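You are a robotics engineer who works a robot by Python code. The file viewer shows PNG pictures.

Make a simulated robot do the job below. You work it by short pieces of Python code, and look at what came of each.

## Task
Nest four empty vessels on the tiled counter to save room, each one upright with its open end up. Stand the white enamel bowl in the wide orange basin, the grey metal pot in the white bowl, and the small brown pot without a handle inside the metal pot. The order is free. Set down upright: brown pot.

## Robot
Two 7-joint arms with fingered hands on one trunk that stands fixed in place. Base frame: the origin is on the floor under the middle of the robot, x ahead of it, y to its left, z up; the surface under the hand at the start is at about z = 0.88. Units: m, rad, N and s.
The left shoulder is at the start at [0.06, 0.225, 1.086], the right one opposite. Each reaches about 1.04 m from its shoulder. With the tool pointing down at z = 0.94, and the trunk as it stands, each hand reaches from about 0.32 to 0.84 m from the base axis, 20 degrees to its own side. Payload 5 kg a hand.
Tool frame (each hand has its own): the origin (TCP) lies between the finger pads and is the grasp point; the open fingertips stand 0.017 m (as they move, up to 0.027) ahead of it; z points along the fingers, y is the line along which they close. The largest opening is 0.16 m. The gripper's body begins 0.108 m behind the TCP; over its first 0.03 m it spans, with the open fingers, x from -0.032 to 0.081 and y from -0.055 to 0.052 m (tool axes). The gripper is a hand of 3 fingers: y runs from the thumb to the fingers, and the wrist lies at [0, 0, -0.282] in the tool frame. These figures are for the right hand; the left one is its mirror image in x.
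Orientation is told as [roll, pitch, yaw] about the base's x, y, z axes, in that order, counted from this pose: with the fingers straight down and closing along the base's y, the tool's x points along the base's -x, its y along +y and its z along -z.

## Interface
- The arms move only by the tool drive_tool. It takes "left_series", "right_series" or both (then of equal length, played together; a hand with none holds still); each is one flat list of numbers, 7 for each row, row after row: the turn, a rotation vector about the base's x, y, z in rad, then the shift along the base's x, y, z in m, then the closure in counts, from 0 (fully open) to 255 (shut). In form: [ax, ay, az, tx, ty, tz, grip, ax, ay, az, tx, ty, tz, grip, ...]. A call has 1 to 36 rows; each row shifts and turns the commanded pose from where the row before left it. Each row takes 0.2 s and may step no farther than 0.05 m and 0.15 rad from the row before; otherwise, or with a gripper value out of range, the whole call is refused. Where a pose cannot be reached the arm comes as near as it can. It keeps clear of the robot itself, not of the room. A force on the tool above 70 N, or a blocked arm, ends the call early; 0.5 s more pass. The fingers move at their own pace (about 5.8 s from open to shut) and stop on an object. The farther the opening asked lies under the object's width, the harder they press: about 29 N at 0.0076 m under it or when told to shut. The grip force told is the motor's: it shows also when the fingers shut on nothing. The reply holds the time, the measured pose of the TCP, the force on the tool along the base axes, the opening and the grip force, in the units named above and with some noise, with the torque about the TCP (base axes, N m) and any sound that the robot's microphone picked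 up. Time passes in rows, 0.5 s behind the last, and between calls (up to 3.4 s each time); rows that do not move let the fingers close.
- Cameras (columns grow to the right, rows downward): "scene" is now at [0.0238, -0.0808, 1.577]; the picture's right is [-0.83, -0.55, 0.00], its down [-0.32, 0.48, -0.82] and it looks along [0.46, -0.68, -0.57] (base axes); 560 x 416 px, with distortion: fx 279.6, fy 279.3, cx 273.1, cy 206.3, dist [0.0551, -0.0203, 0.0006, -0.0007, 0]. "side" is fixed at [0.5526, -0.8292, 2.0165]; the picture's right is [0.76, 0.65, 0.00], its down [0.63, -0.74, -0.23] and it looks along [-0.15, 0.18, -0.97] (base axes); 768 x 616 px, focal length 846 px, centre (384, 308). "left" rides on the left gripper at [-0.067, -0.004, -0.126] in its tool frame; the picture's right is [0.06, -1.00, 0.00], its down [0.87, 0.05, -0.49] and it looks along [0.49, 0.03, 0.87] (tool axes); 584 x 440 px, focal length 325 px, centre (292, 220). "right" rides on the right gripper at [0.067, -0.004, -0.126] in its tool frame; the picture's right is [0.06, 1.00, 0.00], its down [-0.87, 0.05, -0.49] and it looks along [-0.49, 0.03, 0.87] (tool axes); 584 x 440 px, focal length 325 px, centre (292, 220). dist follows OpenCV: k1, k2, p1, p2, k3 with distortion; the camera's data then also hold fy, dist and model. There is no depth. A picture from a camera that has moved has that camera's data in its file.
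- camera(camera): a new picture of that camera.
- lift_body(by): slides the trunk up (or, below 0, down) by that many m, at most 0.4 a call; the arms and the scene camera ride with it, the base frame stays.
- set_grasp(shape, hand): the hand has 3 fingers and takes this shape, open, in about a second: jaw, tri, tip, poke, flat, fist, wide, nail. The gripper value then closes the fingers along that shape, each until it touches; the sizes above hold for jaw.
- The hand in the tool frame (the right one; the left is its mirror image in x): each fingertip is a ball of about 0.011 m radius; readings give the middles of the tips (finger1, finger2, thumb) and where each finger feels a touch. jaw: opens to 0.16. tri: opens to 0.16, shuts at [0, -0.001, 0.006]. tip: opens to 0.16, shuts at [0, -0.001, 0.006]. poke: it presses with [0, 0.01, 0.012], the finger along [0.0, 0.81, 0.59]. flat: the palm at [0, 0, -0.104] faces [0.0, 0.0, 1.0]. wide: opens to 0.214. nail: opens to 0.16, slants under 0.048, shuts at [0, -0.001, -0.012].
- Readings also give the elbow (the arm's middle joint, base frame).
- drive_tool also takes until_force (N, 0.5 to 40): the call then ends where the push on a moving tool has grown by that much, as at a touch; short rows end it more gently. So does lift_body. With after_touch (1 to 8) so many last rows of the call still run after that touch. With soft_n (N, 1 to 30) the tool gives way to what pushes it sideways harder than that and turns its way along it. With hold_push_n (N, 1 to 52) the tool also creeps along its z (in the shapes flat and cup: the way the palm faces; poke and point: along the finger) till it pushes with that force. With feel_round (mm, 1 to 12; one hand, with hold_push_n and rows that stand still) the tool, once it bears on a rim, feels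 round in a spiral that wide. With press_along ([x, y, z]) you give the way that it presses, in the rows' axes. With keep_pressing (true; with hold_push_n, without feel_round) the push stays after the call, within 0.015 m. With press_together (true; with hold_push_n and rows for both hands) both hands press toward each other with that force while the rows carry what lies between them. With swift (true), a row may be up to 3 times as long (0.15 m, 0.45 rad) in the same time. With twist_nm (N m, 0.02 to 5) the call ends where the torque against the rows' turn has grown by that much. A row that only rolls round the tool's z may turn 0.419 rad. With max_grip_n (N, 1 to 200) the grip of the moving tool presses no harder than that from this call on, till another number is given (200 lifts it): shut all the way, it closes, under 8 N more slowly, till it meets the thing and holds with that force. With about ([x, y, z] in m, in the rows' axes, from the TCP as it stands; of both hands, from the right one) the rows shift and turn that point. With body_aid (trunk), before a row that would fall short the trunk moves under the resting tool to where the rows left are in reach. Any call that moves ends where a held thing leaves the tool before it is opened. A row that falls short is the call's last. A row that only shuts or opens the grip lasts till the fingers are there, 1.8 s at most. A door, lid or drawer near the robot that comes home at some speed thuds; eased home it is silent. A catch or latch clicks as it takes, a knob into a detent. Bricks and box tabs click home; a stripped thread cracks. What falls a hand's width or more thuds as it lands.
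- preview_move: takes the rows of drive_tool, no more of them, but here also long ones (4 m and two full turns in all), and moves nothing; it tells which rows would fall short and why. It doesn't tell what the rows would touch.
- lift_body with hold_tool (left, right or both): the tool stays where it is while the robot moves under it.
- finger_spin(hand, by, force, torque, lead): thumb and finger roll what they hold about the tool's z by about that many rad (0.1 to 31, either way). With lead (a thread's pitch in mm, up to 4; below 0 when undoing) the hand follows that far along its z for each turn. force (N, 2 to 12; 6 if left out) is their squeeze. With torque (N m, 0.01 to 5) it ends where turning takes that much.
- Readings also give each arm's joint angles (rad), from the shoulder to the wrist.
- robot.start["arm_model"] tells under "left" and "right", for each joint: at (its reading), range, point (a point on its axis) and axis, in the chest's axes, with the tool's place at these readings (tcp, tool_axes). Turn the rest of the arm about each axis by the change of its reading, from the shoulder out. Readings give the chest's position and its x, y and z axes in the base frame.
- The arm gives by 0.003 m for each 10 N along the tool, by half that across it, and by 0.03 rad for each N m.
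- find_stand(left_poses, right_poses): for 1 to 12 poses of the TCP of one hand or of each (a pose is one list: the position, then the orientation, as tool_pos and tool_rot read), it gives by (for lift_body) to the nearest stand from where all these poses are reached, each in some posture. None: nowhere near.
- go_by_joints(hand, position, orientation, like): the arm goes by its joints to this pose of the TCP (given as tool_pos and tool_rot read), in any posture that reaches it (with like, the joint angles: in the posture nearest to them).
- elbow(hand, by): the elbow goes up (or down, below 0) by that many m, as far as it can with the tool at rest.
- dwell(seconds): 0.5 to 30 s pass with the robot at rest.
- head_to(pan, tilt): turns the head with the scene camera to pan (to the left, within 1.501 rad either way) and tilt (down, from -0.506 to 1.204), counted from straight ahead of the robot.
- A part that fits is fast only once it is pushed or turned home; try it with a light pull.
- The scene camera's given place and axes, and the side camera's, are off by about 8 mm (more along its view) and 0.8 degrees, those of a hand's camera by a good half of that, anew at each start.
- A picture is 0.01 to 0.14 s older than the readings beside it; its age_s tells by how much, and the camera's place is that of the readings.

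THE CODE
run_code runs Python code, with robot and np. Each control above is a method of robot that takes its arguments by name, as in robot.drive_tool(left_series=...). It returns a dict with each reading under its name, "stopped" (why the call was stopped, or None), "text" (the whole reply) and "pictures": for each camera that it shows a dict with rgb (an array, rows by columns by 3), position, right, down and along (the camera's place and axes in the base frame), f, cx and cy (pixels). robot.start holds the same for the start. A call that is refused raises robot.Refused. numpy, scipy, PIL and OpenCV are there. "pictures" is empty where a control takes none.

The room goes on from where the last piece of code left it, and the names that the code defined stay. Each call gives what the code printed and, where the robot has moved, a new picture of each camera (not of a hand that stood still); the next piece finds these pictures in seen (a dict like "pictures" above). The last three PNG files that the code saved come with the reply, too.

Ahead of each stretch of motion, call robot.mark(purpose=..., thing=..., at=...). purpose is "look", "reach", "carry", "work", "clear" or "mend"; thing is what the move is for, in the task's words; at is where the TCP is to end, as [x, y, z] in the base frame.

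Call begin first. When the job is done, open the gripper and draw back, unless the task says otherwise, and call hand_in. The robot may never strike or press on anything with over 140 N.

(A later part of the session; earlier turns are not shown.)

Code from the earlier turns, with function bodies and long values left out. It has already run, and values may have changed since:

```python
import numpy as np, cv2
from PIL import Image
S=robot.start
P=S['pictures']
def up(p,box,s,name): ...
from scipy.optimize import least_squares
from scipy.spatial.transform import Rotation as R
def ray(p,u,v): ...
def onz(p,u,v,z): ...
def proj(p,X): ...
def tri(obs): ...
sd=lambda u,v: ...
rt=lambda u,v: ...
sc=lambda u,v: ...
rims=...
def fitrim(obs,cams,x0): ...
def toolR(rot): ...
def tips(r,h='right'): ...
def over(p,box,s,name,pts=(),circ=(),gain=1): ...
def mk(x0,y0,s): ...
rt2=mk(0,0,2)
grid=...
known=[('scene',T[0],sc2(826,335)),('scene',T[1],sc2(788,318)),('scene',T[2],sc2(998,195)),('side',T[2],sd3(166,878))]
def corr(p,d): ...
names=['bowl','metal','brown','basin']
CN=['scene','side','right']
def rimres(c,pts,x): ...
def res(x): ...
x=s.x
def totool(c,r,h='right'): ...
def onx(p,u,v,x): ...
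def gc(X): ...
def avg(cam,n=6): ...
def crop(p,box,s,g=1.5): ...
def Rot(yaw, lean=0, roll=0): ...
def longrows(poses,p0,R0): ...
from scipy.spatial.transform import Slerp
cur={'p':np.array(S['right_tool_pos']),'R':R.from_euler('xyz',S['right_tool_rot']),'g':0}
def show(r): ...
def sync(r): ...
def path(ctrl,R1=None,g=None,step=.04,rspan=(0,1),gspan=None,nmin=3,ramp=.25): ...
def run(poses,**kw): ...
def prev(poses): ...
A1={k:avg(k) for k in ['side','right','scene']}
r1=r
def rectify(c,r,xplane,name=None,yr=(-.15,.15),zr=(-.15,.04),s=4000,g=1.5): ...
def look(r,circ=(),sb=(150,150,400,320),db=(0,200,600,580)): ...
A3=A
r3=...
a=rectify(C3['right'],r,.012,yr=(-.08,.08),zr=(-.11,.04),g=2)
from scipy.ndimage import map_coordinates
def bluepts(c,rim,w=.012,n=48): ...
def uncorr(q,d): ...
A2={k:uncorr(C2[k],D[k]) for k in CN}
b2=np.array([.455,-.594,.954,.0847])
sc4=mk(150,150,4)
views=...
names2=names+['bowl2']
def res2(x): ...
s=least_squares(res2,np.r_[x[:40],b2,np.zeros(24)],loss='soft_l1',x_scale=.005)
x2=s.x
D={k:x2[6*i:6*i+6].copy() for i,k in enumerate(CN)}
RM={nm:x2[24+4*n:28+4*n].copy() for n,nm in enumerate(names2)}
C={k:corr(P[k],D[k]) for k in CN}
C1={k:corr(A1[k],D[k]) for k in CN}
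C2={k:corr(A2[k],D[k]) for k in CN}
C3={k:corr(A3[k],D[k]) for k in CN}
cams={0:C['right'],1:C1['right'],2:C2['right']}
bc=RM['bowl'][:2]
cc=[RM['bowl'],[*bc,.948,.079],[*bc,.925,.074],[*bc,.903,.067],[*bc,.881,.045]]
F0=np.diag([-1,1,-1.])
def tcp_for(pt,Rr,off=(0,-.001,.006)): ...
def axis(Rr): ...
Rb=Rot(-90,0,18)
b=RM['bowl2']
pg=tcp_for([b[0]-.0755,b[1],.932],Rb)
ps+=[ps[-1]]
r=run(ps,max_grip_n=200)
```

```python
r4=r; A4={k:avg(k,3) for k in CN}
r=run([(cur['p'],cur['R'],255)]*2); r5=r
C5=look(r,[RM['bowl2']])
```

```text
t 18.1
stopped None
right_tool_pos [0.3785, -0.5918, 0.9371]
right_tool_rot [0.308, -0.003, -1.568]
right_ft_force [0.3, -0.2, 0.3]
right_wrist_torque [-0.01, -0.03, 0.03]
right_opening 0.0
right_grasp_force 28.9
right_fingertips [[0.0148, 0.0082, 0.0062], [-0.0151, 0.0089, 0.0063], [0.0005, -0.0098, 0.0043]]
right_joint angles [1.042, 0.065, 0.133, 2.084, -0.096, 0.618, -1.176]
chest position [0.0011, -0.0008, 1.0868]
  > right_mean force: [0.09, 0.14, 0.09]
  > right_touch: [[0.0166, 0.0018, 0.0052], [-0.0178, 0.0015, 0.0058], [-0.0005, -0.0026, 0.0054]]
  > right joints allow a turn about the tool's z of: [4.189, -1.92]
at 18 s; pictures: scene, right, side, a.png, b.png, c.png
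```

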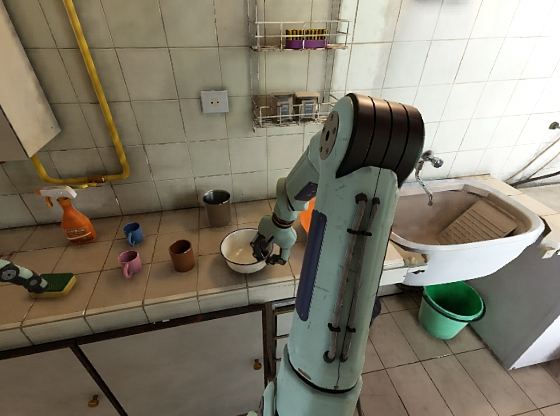

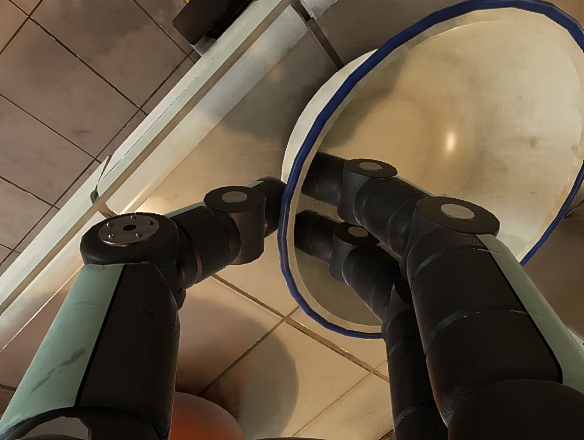

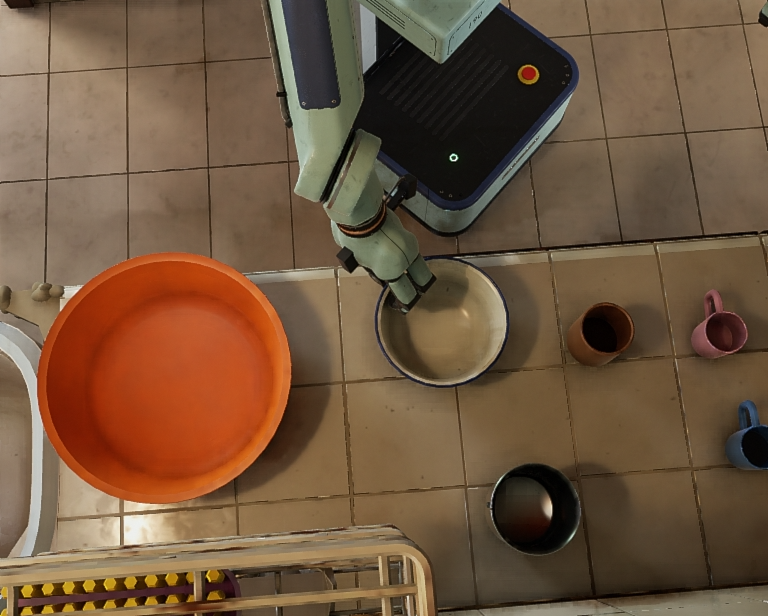

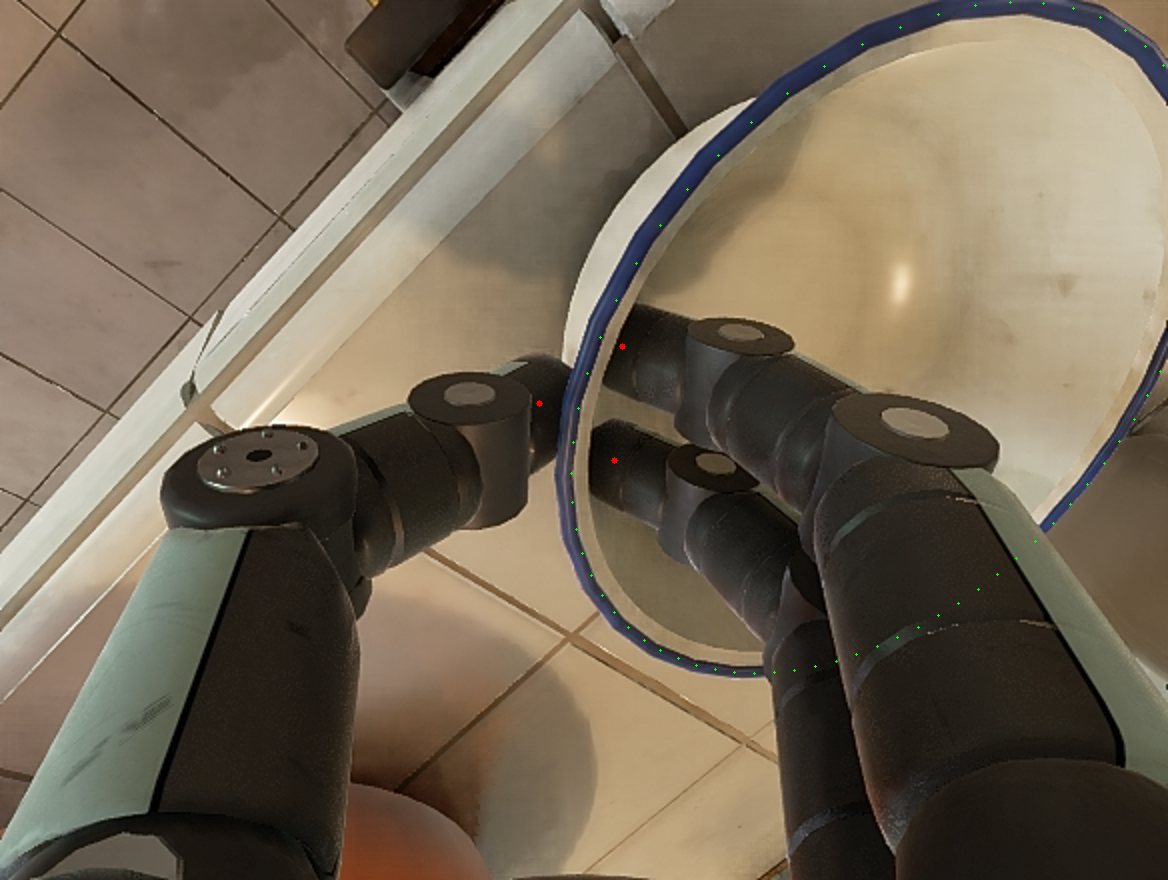

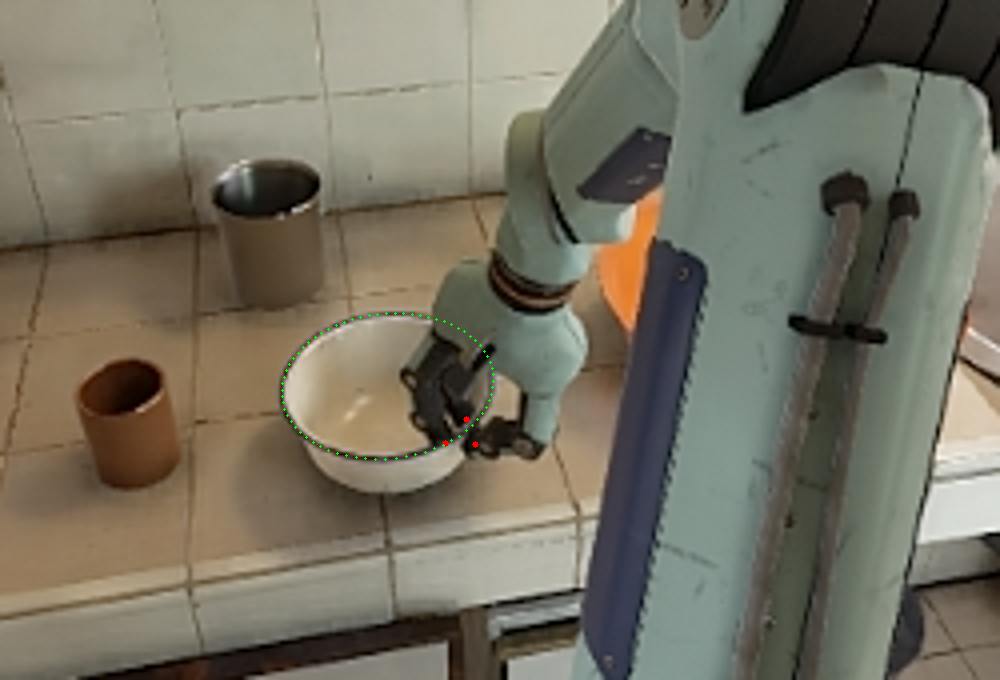

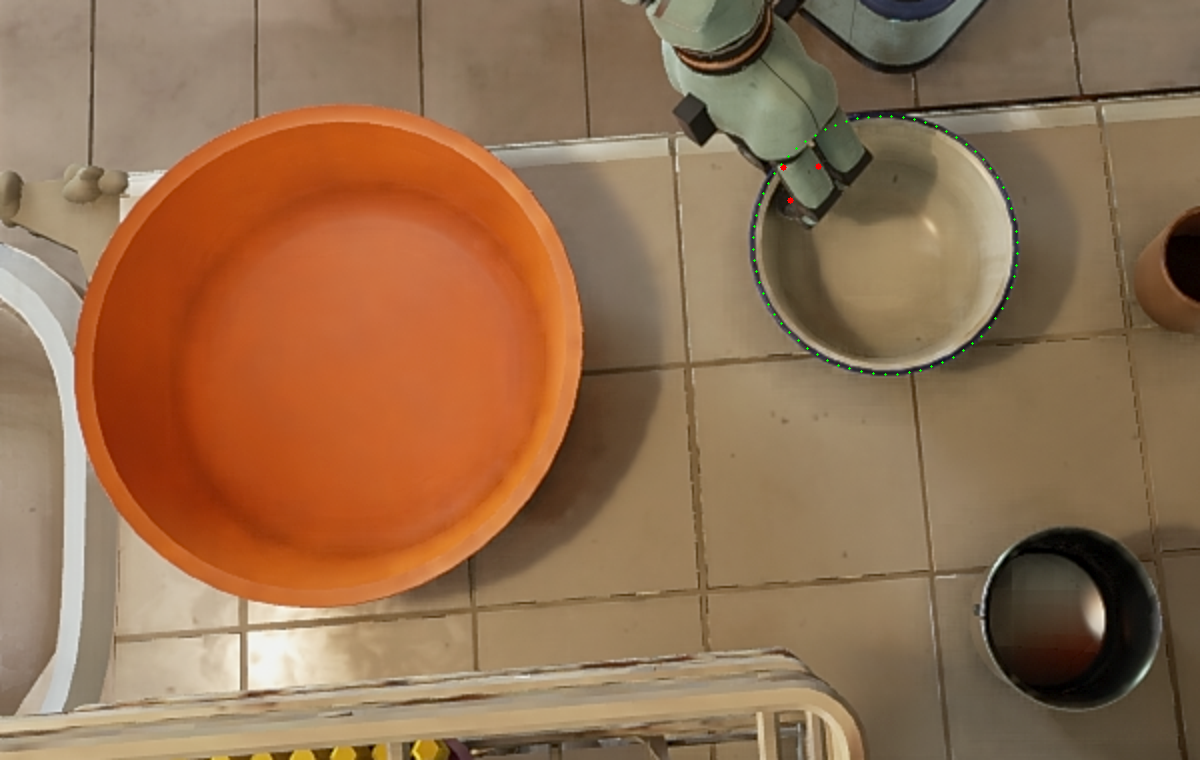

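```python
robot.mark(purpose='carry',thing='white enamel bowl',at=[.19,-.87,.942])
ps=path([cur['p']+[0,0,.04]],None,255,step=.012)
r=run(ps); r6=r
C6=look(r,[RM['bowl2']+[0,0,.04,0]])
```

```text
t 19.6
stopped None
right_tool_pos [0.3784, -0.5914, 0.9776]
right_tool_rot [0.306, -0.003, -1.568]
right_ft_force [-0.2, -0.4, -1.2]
right_wrist_torque [0.02, 0.13, -0.01]
right_opening 0.0
right_grasp_force 29.1
right_fingertips [[0.0151, 0.0104, 0.0055], [-0.0145, 0.0101, 0.0063], [0.0002, -0.0096, 0.0027]]
right_joint angles [1.023, 0.0, 0.134, 2.04, -0.147, 0.744, -1.171]
chest position [0.0012, -0.0009, 1.0868]
  > right_touch: [[0.0169, 0.0028, 0.0043], [-0.016, 0.0029, 0.0043], [0.0007, -0.0013, 0.0055]]
  > right joints allow a turn about the tool's z of: [4.189, -1.745]
at 20 s; pictures: scene, right, side, a.png, b.png, c.png
```

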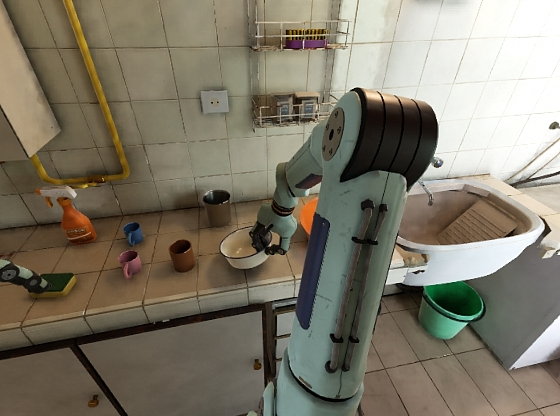

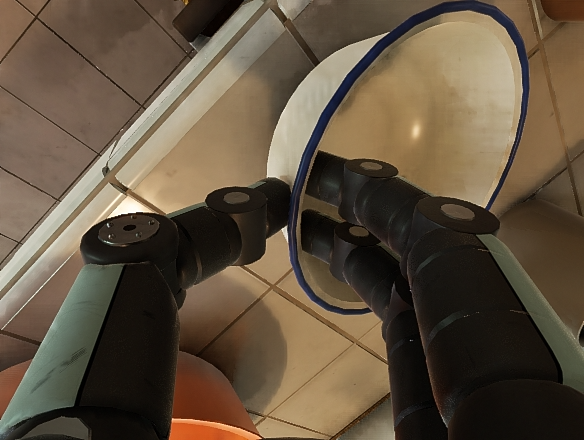

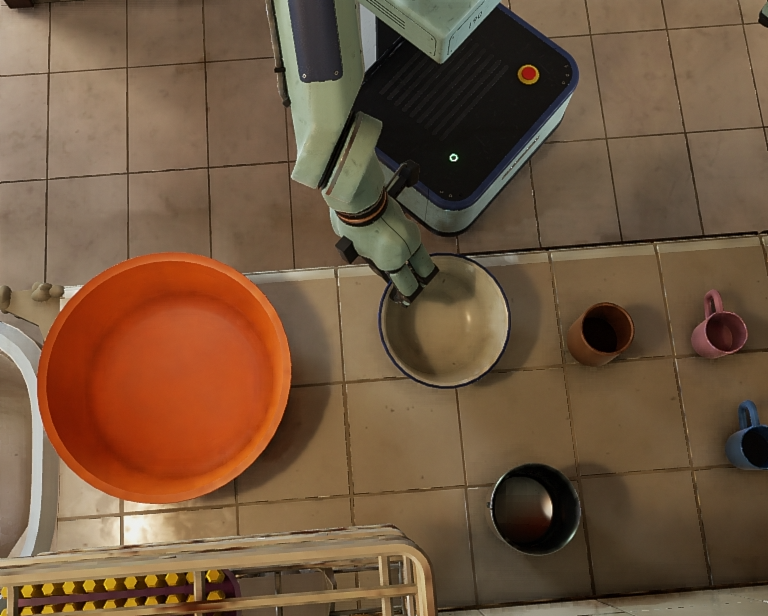

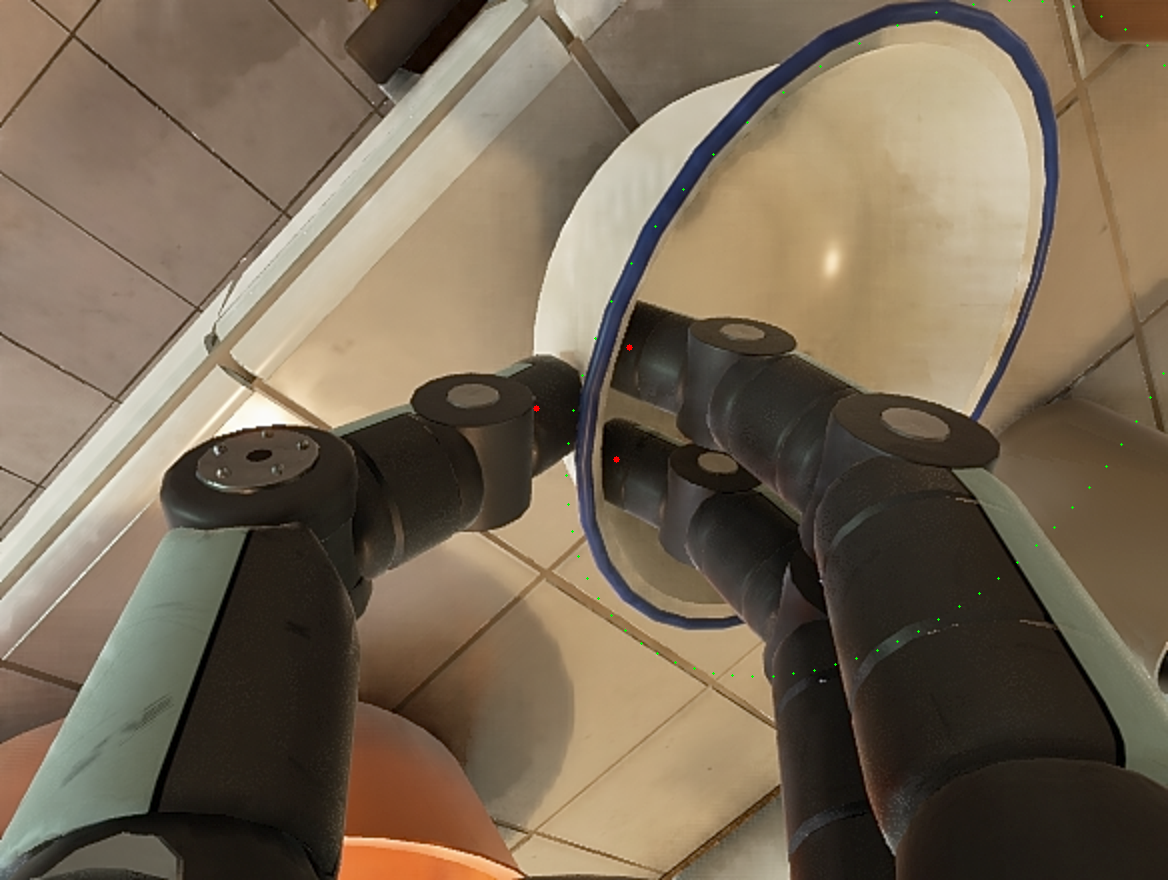

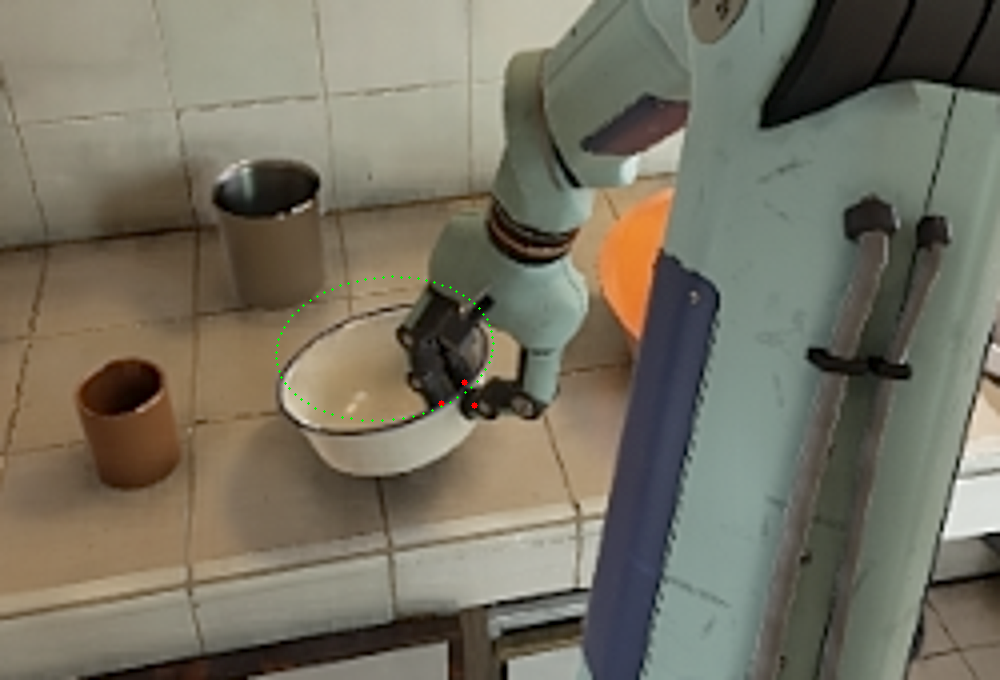

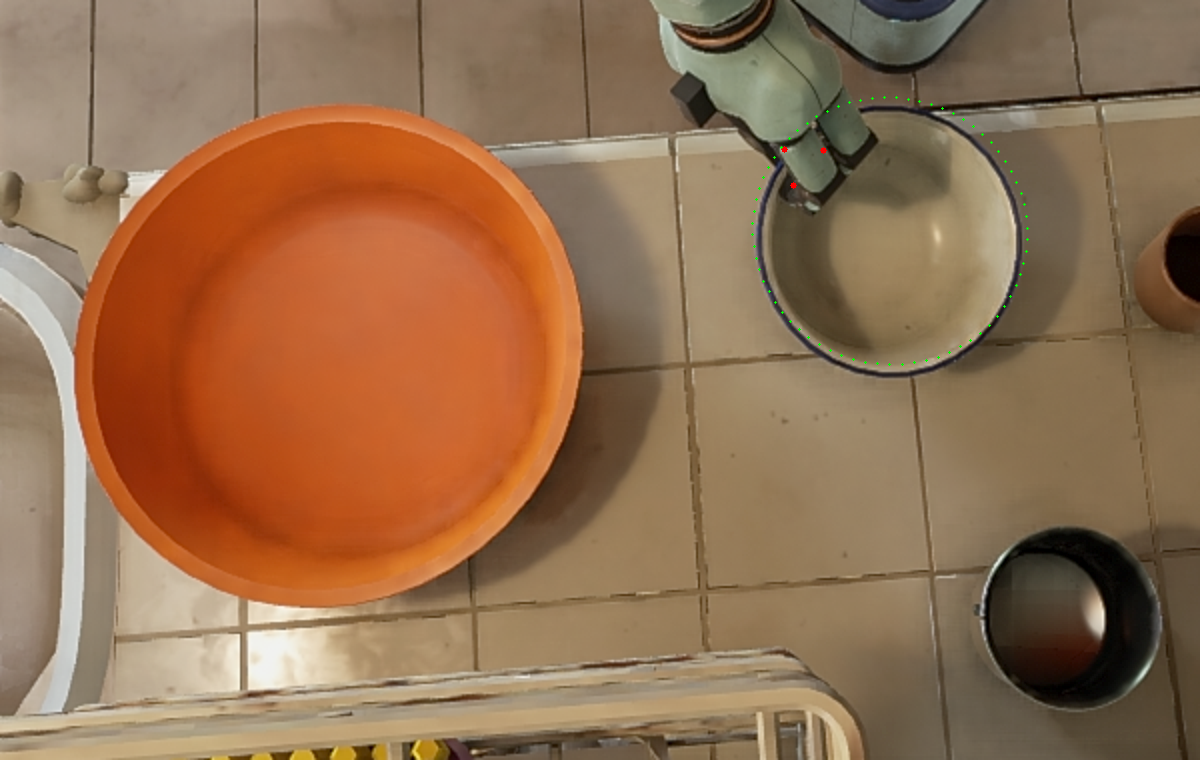

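```python
def circ3(x,rad,n=360,dz=0):
    a=np.linspace(0,2*np.pi,n,endpoint=False); M=R.from_rotvec([x[3],x[4],0]).as_matrix()
    return np.c_[rad*np.cos(a),rad*np.sin(a),dz+0*a]@M.T+x[:3]
def fit3(obs,x0,rad):
    def f(x):
        out=[]
        for c,pts in obs:
            q=proj(c,circ3(x,rad,720))
            for uv in pts:
                i=np.argmin(((q-uv)**2).sum(1)); t=q[(i+1)%720]-q[i-1]; t/=np.linalg.norm(t)
                out.append((np.array(uv)-q[i])@[-t[1],t[0]])
        return out
    s=least_squares(f,x0,x_scale=[.01,.01,.01,.1,.1],loss='soft_l1'); return s.x,np.std(s.fun)
sd5=mk(0,200,2)
obs=[(C6['right'],[rt2(*a) for a in [(930,10),(1010,42),(1050,140),(1040,270),(1000,375),(720,623),(640,602),(590,520),(588,400),(640,260),(720,135),(820,50)]]),
(C6['side'],[sd5(*a) for a in [(759,240),(800,338),(895,376),(985,335),(1021,240),(990,155),(910,110)]]),
(C6['scene'],[sc4(*a) for a in [(278,395),(340,434),(420,415),(320,330),(400,305)]])]
xb,e=fit3(obs,[.456,-.592,.975,0,.25],.0845); print(xb,np.degrees(xb[3:]),e)
print('lowest',circ3(xb,.05,dz=-.0735)[:,2].min(),circ3(xb,.07,dz=-.057)[:,2].min())
p=robot.camera(camera='right')['pictures']['right']
print(np.abs(p['rgb'].astype(float)-C6['right']['rgb']).mean())
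Image.fromarray(np.hstack([p['rgb'],C6['right']['rgb']])).save('a.png')
```

```text
[ 0.4597 -0.5924  0.9669  0.0023  0.2294] [ 0.1333 13.1415] 0.6547578127045713
lowest 0.8839715718069273 0.8954921708022023
0.7024854711498547
at 20 s; pictures: a.png
```

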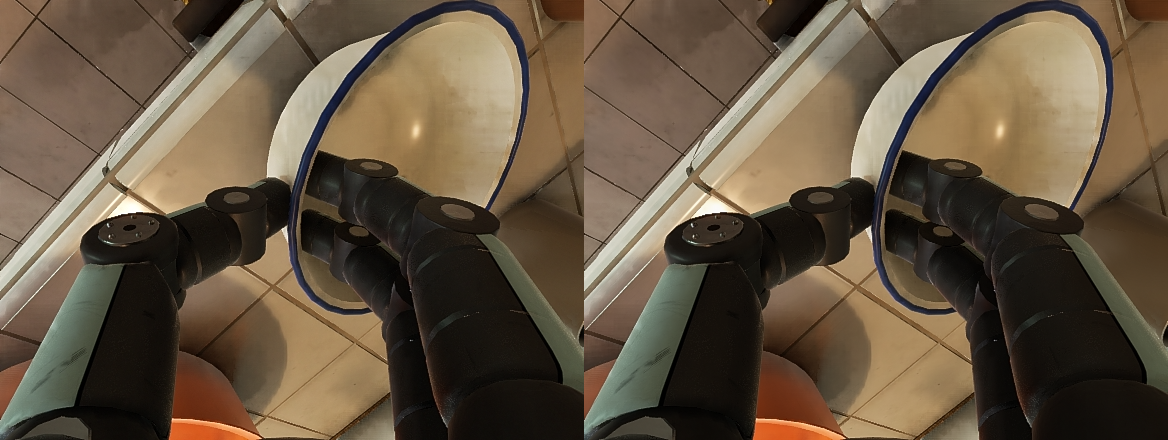

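```python
def bluepts3(c,x,rad=.0845,w=14,n=60):
    im=c['rgb'].astype(float); q=proj(c,circ3(x,rad,n)); out=[]
    for i in range(n):
        t=q[(i+1)%n]-q[i-1]; t/=np.linalg.norm(t); uv=q[i]+np.linspace(-w,w,113)[:,None]*np.array([-t[1],t[0]])
        if uv.min()<0 or uv[:,1].max()>im.shape[0]-1 or uv[:,0].max()>im.shape[1]-1: continue
        b=map_coordinates(im[...,2]-im[...,1],[uv[:,1],uv[:,0]],order=1)
        if b.max()<12: continue
        wt=b>b.max()*.3; out.append(tuple(uv[wt].mean(0)))
    return out
def intool(X,r): return (np.array(X)-r['right_tool_pos'])@toolR(r['right_tool_rot'])
for Cc,rr,x0 in [(C5,r5,[*RM['bowl2'][:3],0,0]),(C6,r6,xb)]:
    xx,e=fit3([(Cc['right'],bluepts3(Cc['right'],np.array(x0),w=10))],x0,.0845)
    q=circ3(xx,.0845); print(xx,np.degrees(xx[3:]),e,'near rim in tool',intool(q[180],rr))
r=robot.dwell(seconds=1.0); show(r)
```

```text
[ 0.4542 -0.5926  0.9529  0.0024  0.0005] [0.1363 0.0305] 0.3430254051950195 near rim in tool [-0.0008 -0.0036 -0.0177]
[ 0.459  -0.5923  0.9672  0.0041  0.2352] [ 0.2354 13.4764] 0.282031051987936 near rim in tool [-0.001   0.0013 -0.0093]
t 20.6
stopped None
right_tool_pos [0.3783, -0.5913, 0.9778]
right_tool_rot [0.306, -0.003, -1.568]
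right_ft_force [1.1, -0.2, -1.6]
right_wrist_torque [0.02, 0.11, -0.01]
right_opening 0.0
right_grasp_force 29.2
right_fingertips [[0.0151, 0.0104, 0.0055], [-0.0145, 0.0101, 0.0063], [0.0002, -0.0096, 0.0027]]
right_joint angles [1.023, 0.0, 0.134, 2.04, -0.147, 0.744, -1.171]
chest position [0.0011, -0.0008, 1.0869]
  > right_mean force: [0.33, 0.12, -1.33]
  > right_touch: [[0.017, 0.0033, 0.0044], [-0.0161, 0.0038, 0.0033], [0.0, -0.0002, 0.0058]]
at 21 s; pictures: scene, side
```

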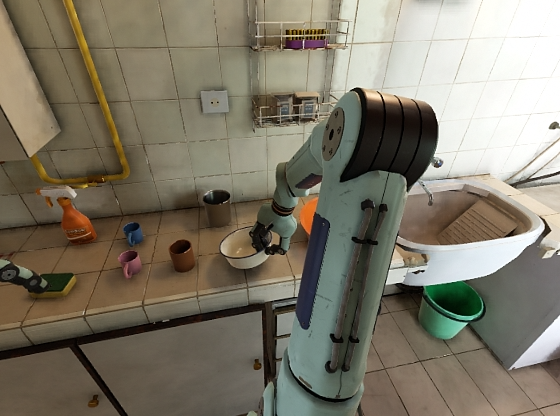

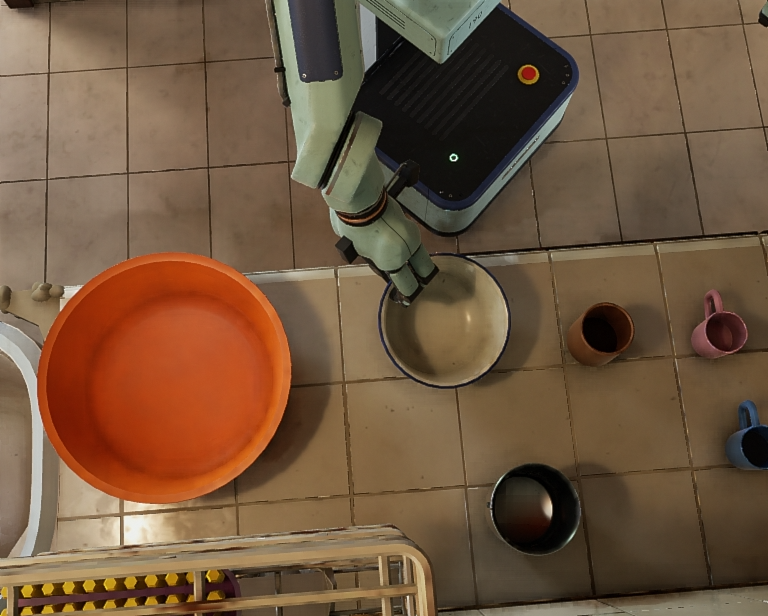

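```python
r=run(path([cur['p']+[0,0,.035]],None,255,step=.01)); r7=r
c=corr(avg('right',2),D['right']); x0=xx+[0,0,.035,0,0]
x7,e=fit3([(c,bluepts3(c,x0,w=14))],x0,.0845); print(x7,np.degrees(x7[3:]),e,intool(circ3(x7,.0845)[180],r))
```

```text
t 22.0
stopped None
right_tool_pos [0.378, -0.5909, 1.0121]
right_tool_rot [0.306, -0.005, -1.567]
right_ft_force [0.3, 1.0, -1.3]
right_wrist_torque [-0.01, 0.15, 0.03]
right_opening 0.0
right_grasp_force 28.9
right_fingertips [[0.0151, 0.0104, 0.0055], [-0.0145, 0.0101, 0.0063], [0.0002, -0.0096, 0.0027]]
right_joint angles [1.011, -0.049, 0.136, 1.995, -0.183, 0.853, -1.18]
chest position [0.0011, -0.0009, 1.0868]
  > right_touch: [[0.0161, 0.003, 0.0037], [-0.017, 0.0026, 0.0049], [-0.0002, -0.0003, 0.0065]]
  > right joints allow a turn about the tool's z of: [4.189, -1.745]
[ 0.4566 -0.5937  1.0031  0.0024  0.2341] [ 0.1357 13.4149] 0.2954958348938331 [-0.0028 -0.0003 -0.0112]
at 22 s; pictures: scene, right, side
```

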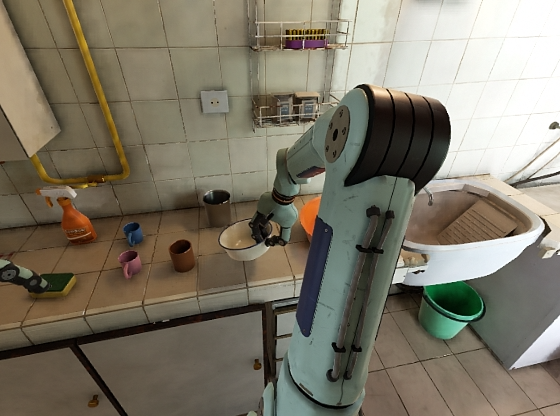

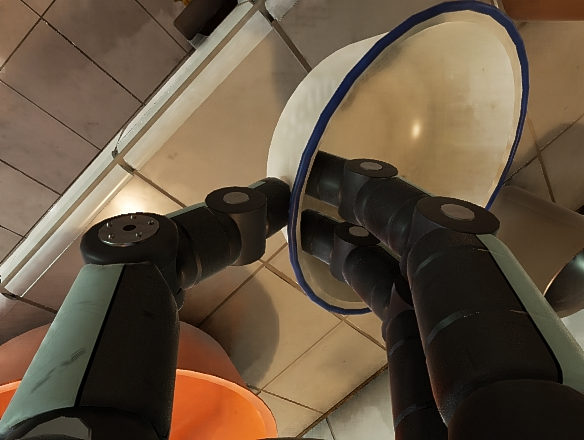

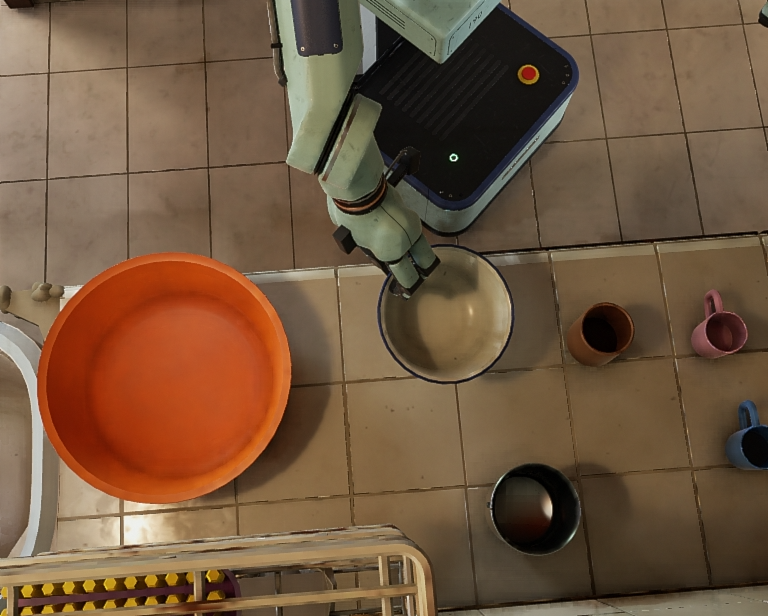

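```python
a0=cur['p'][:2].copy(); a1=np.array([.195,-.870]); dd=(a1-a0)/np.linalg.norm(a1-a0)
ps=path([[*(a0+.01*dd),1.10],[*(a0+.16*dd),1.10],[*(a1-.08*dd),1.10],[*a1,1.10],[*a1,.99]],None,255,step=.025)
prev(ps)
r=run(ps); r8=r
C8=look(r,[RM['basin'],RM['basin']-[0,0,0,.011]],sb=(200,130,450,300),db=(0,150,400,530))
```

```text
24 every row is in reach
right fingertips at the last pose, as now bent (base frame): [[0.206, -0.854, 0.987], [0.206, -0.884, 0.987], [0.187, -0.869, 0.984]]
t 27.1
stopped None
right_tool_pos [0.1958, -0.8691, 0.9897]
right_tool_rot [0.308, -0.004, -1.567]
right_ft_force [-0.4, -0.7, -1.0]
right_wrist_torque [-0.01, 0.16, 0.0]
right_opening 0.0
right_grasp_force 28.9
right_fingertips [[0.0151, 0.0104, 0.0055], [-0.0147, 0.0088, 0.0056], [0.0005, -0.0106, 0.0025]]
right_joint angles [1.4, 0.405, -0.122, 1.199, -0.044, 1.407, -2.04]
chest position [0.0011, -0.0009, 1.0869]
  > right_touch: [[0.0169, 0.003, 0.0038], [-0.0158, 0.0012, 0.0045], [-0.0001, -0.0019, 0.0058]]
  > right joints allow a turn about the tool's z of: [6.283, -1.047]
at 27 s; pictures: scene, right, side, a.png, b.png, c.png
```

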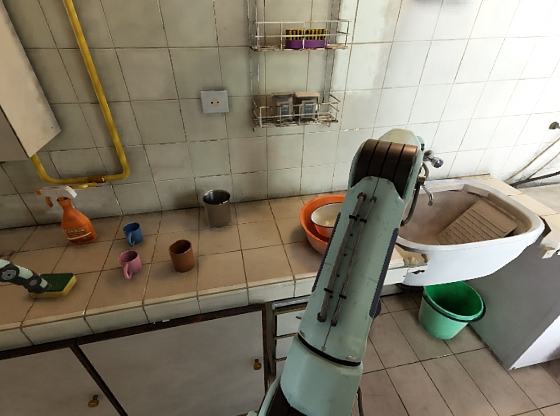

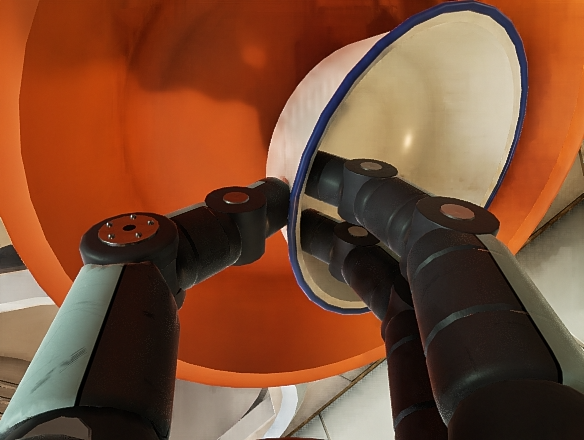

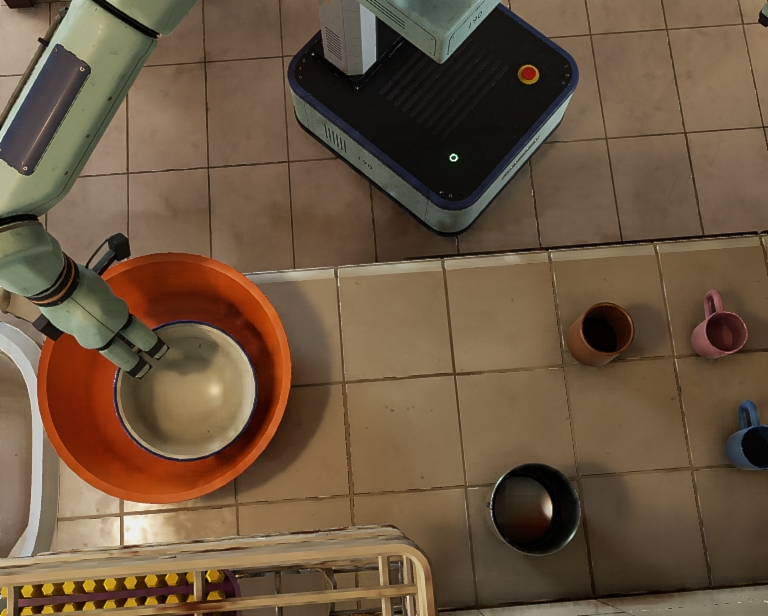

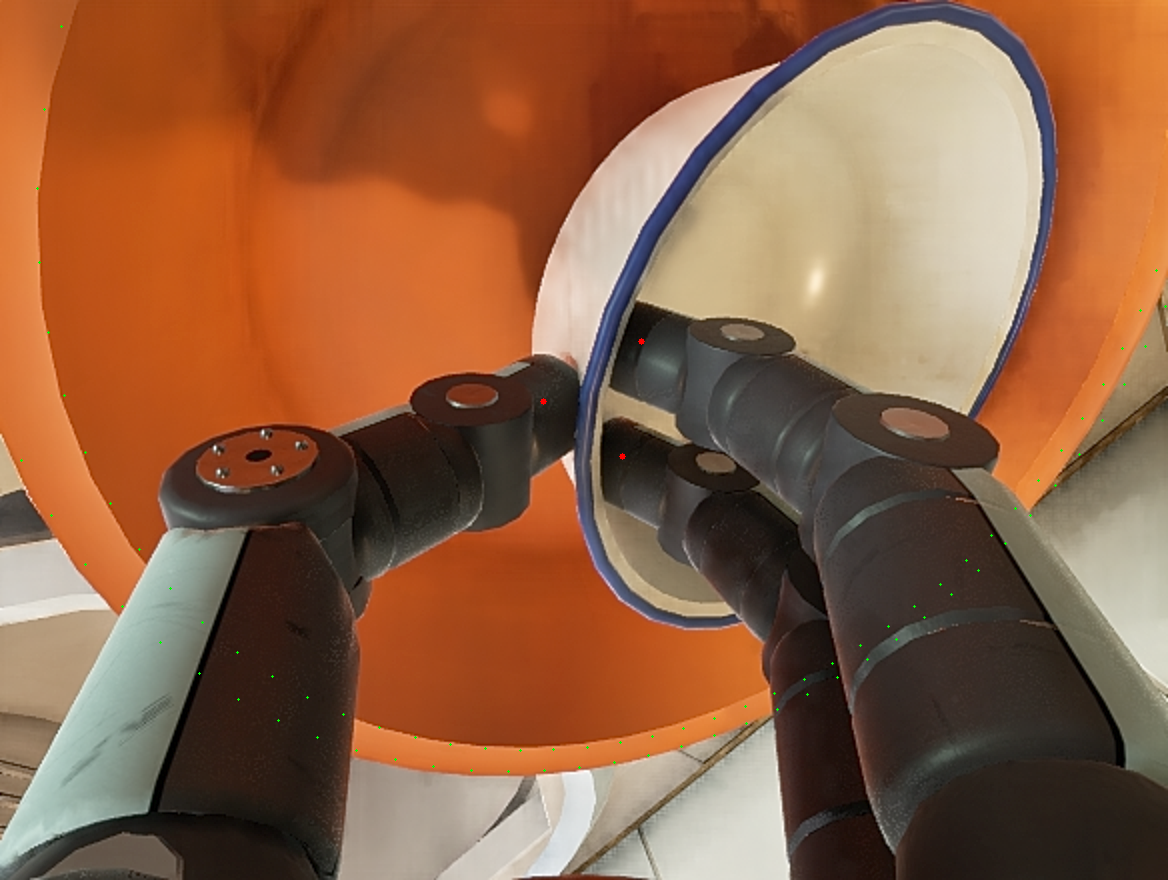

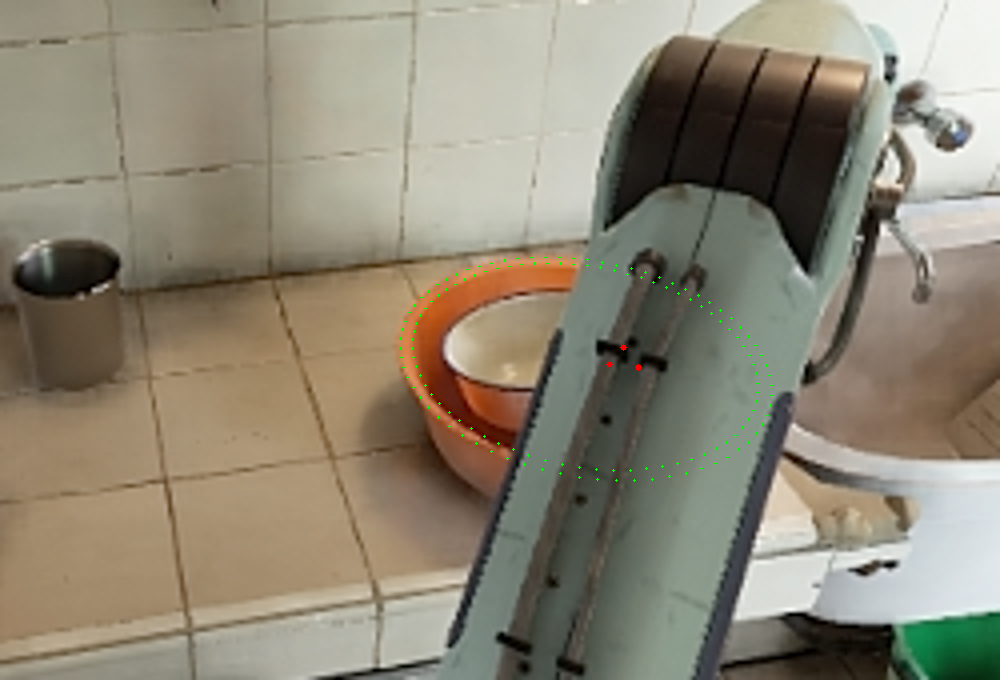

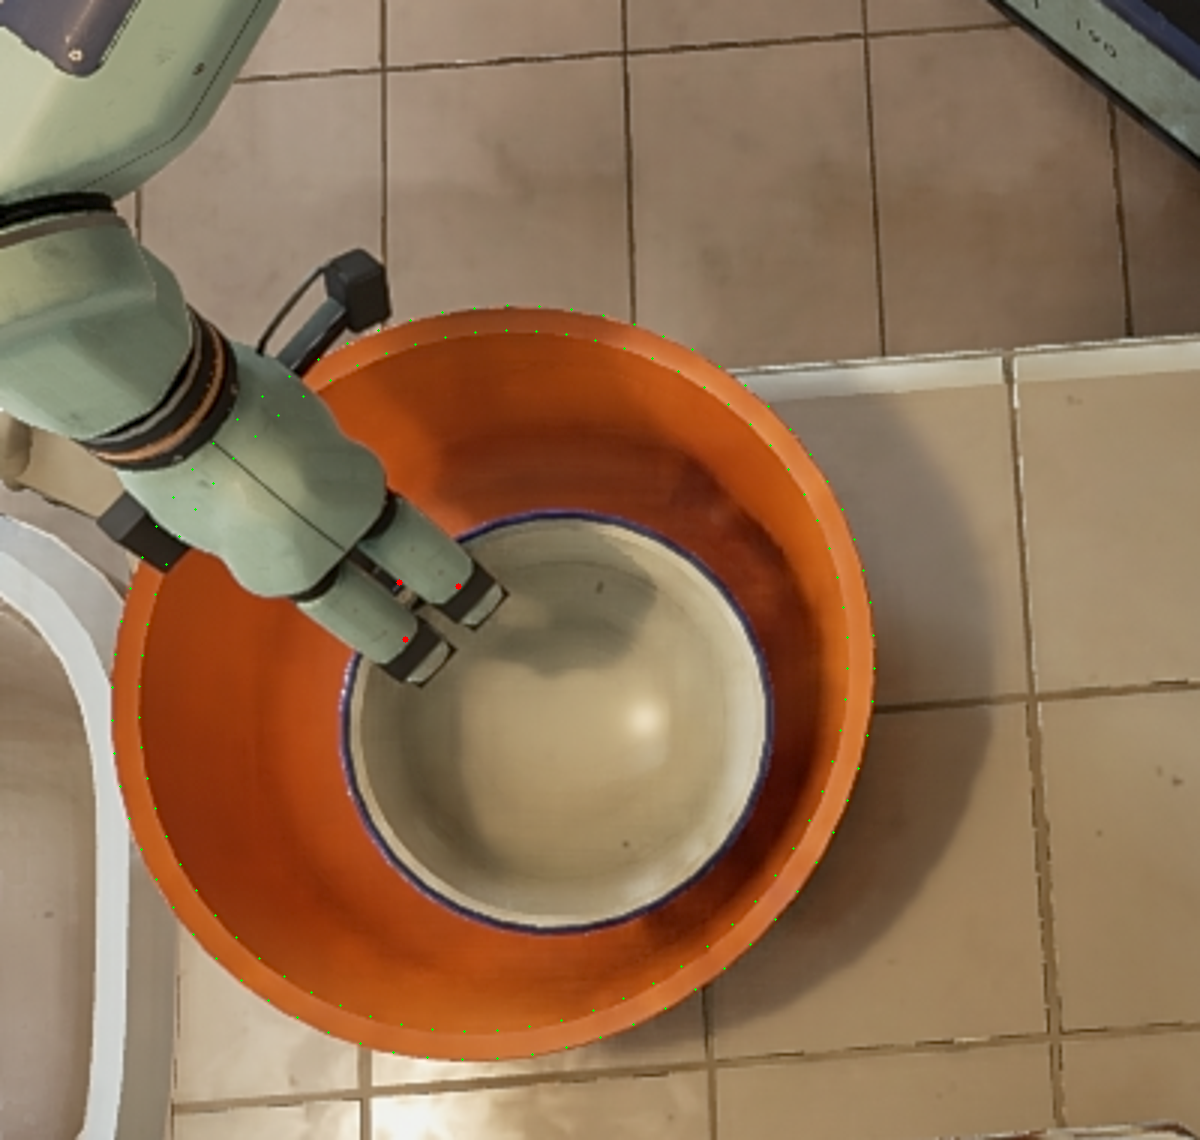

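```python
def line(p1,step,R1=None,g=None):
    p1=np.array(p1,float); n=max(1,int(np.ceil(np.linalg.norm(p1-cur['p'])/step)))
    sl=Slerp([0,1],R.concatenate([cur['R'],cur['R'] if R1 is None else R1]))
    return [(cur['p']+(p1-cur['p'])*(i+1)/n,sl((i+1)/n),cur['g'] if g is None else g) for i in range(n)]
r=run(line([.184,-.870,.942],.004),until_force=4.5); r9=r
c=corr(avg('right',2),D['right']); x0=np.array([r['right_tool_pos'][0]+.078,-.869,.957,0,0])
x9,e=fit3([(c,bluepts3(c,x0,w=20))],x0,.0845); print(x9,np.degrees(x9[3:]),e)
```

```text
t 30.2
stopped stopped in row 13 (right hand): the force on the tool changed by as much as was asked; the commanded pose now lies on the row's line, as far along as the tool got
right_tool_pos [0.1867, -0.8693, 0.9486]
right_tool_rot [0.31, -0.005, -1.567]
right_ft_force [-0.3, 0.0, 1.5]
right_wrist_torque [-0.02, 0.0, 0.04]
right_opening 0.0
right_grasp_force 29.2
right_fingertips [[0.0142, 0.0081, 0.0058], [-0.0147, 0.0088, 0.0056], [0.0002, -0.0113, 0.0038]]
right_joint angles [1.422, 0.442, -0.115, 1.25, 0.014, 1.312, -2.058]
chest position [0.001, -0.0007, 1.0869]
  > right_touch: [[0.016, 0.0003, 0.0058], [-0.0165, 0.0018, 0.0054], [0.0008, -0.0016, 0.0055]]
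  > right joints allow a turn about the tool's z of: [6.283, -1.047]
  > stopped in row 13 (right hand): the force on the tool changed by as much as was asked; the commanded pose now lies on the row's line, as far along as the tool got
[ 0.2629 -0.8696  0.9564  0.0033  0.0006] [0.189  0.0367] 0.32999938833186154
at 30 s; pictures: scene, right, side
```

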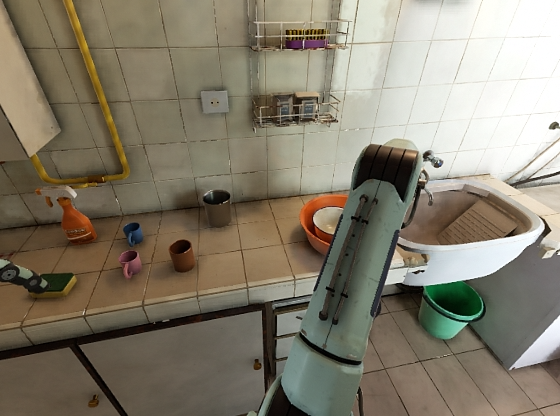

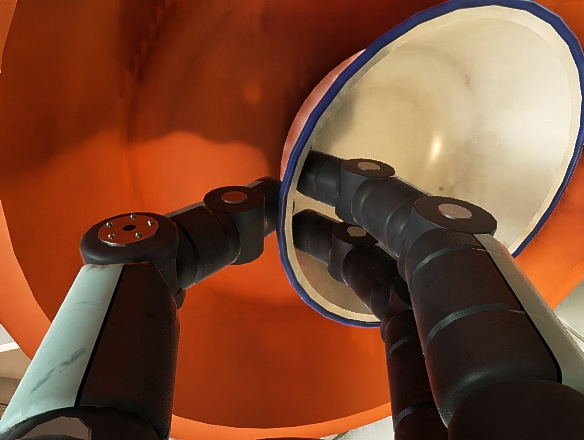

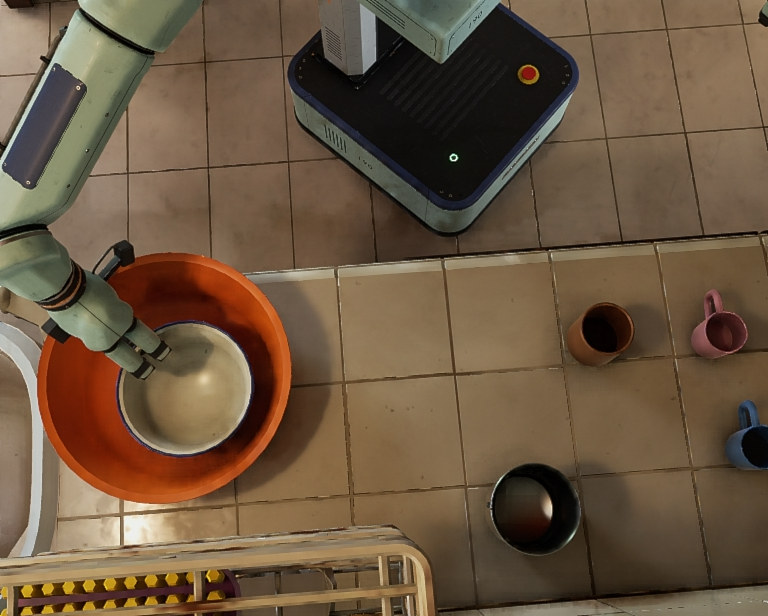

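```python
robot.mark(purpose='clear',thing='white enamel bowl',at=[.181,-.869,1.0])
cur['R']=Rb
ps=[(cur['p'].copy(),Rb,218)]; cur['g']=218
ps+=path([cur['p']+[-.006,0,.05]],None,218,step=.025)
r=run(ps)
m=RM['metal']; Rm=Rot(-25,20)
pm=tcp_for([m[0],m[1],.970],Rm,(0,0,.007)); print(pm)
robot.mark(purpose='reach',thing='grey metal pot',at=[float(v) for v in pm])
ps=path([[.20,-.86,1.06],[.42,-.74,1.07],pm-.10*axis(Rm)+[-.02,.01,0],pm],Rm,25,step=.045,rspan=(0,.8))
prev(ps)
r=run(ps); r10=r
C10=look(r,[RM['metal'],RM['basin'],[*x9[:3],.0845]],db=(0,230,700,616))
```

```text
t 32.5
stopped None
right_tool_pos [0.1794, -0.8697, 0.999]
right_tool_rot [0.309, -0.004, -1.566]
right_ft_force [0.2, 0.3, 0.1]
right_wrist_torque [0.01, -0.01, 0.03]
right_opening 0.0227
right_grasp_force 0.2
right_fingertips [[0.0153, 0.0221, 0.0051], [-0.0154, 0.0226, 0.007], [0.0002, -0.0249, 0.0055]]
right_joint angles [1.429, 0.393, -0.124, 1.192, -0.045, 1.442, -2.079]
chest position [0.0011, -0.0009, 1.0869]
  > right joints allow a turn about the tool's z of: [6.283, -1.047]
[ 0.682  -0.7029  0.9766]
17 every row is in reach
right fingertips at the last pose, as now bent (base frame): [[0.679, -0.678, 0.965], [0.705, -0.69, 0.975], [0.672, -0.725, 0.972]]
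t 36.5
stopped None
right_tool_pos [0.6804, -0.7024, 0.9767]
right_tool_rot [-0.006, -0.349, -0.433]
right_ft_force [-0.2, -0.1, 0.1]
right_wrist_torque [0.0, 0.0, 0.03]
right_opening 0.1445
right_grasp_force 0.1
right_fingertips [[0.0152, 0.0818, 0.0072], [-0.0148, 0.0823, 0.0069], [0.0005, -0.0838, 0.0052]]
right_joint angles [0.641, 0.691, 0.11, 0.962, -0.665, 1.133, -1.951]
chest position [0.0011, -0.0008, 1.0869]
  > right joints allow a turn about the tool's z of: [5.76, -1.047]
at 36 s; pictures: scene, right, side, a.png, b.png, c.png
```

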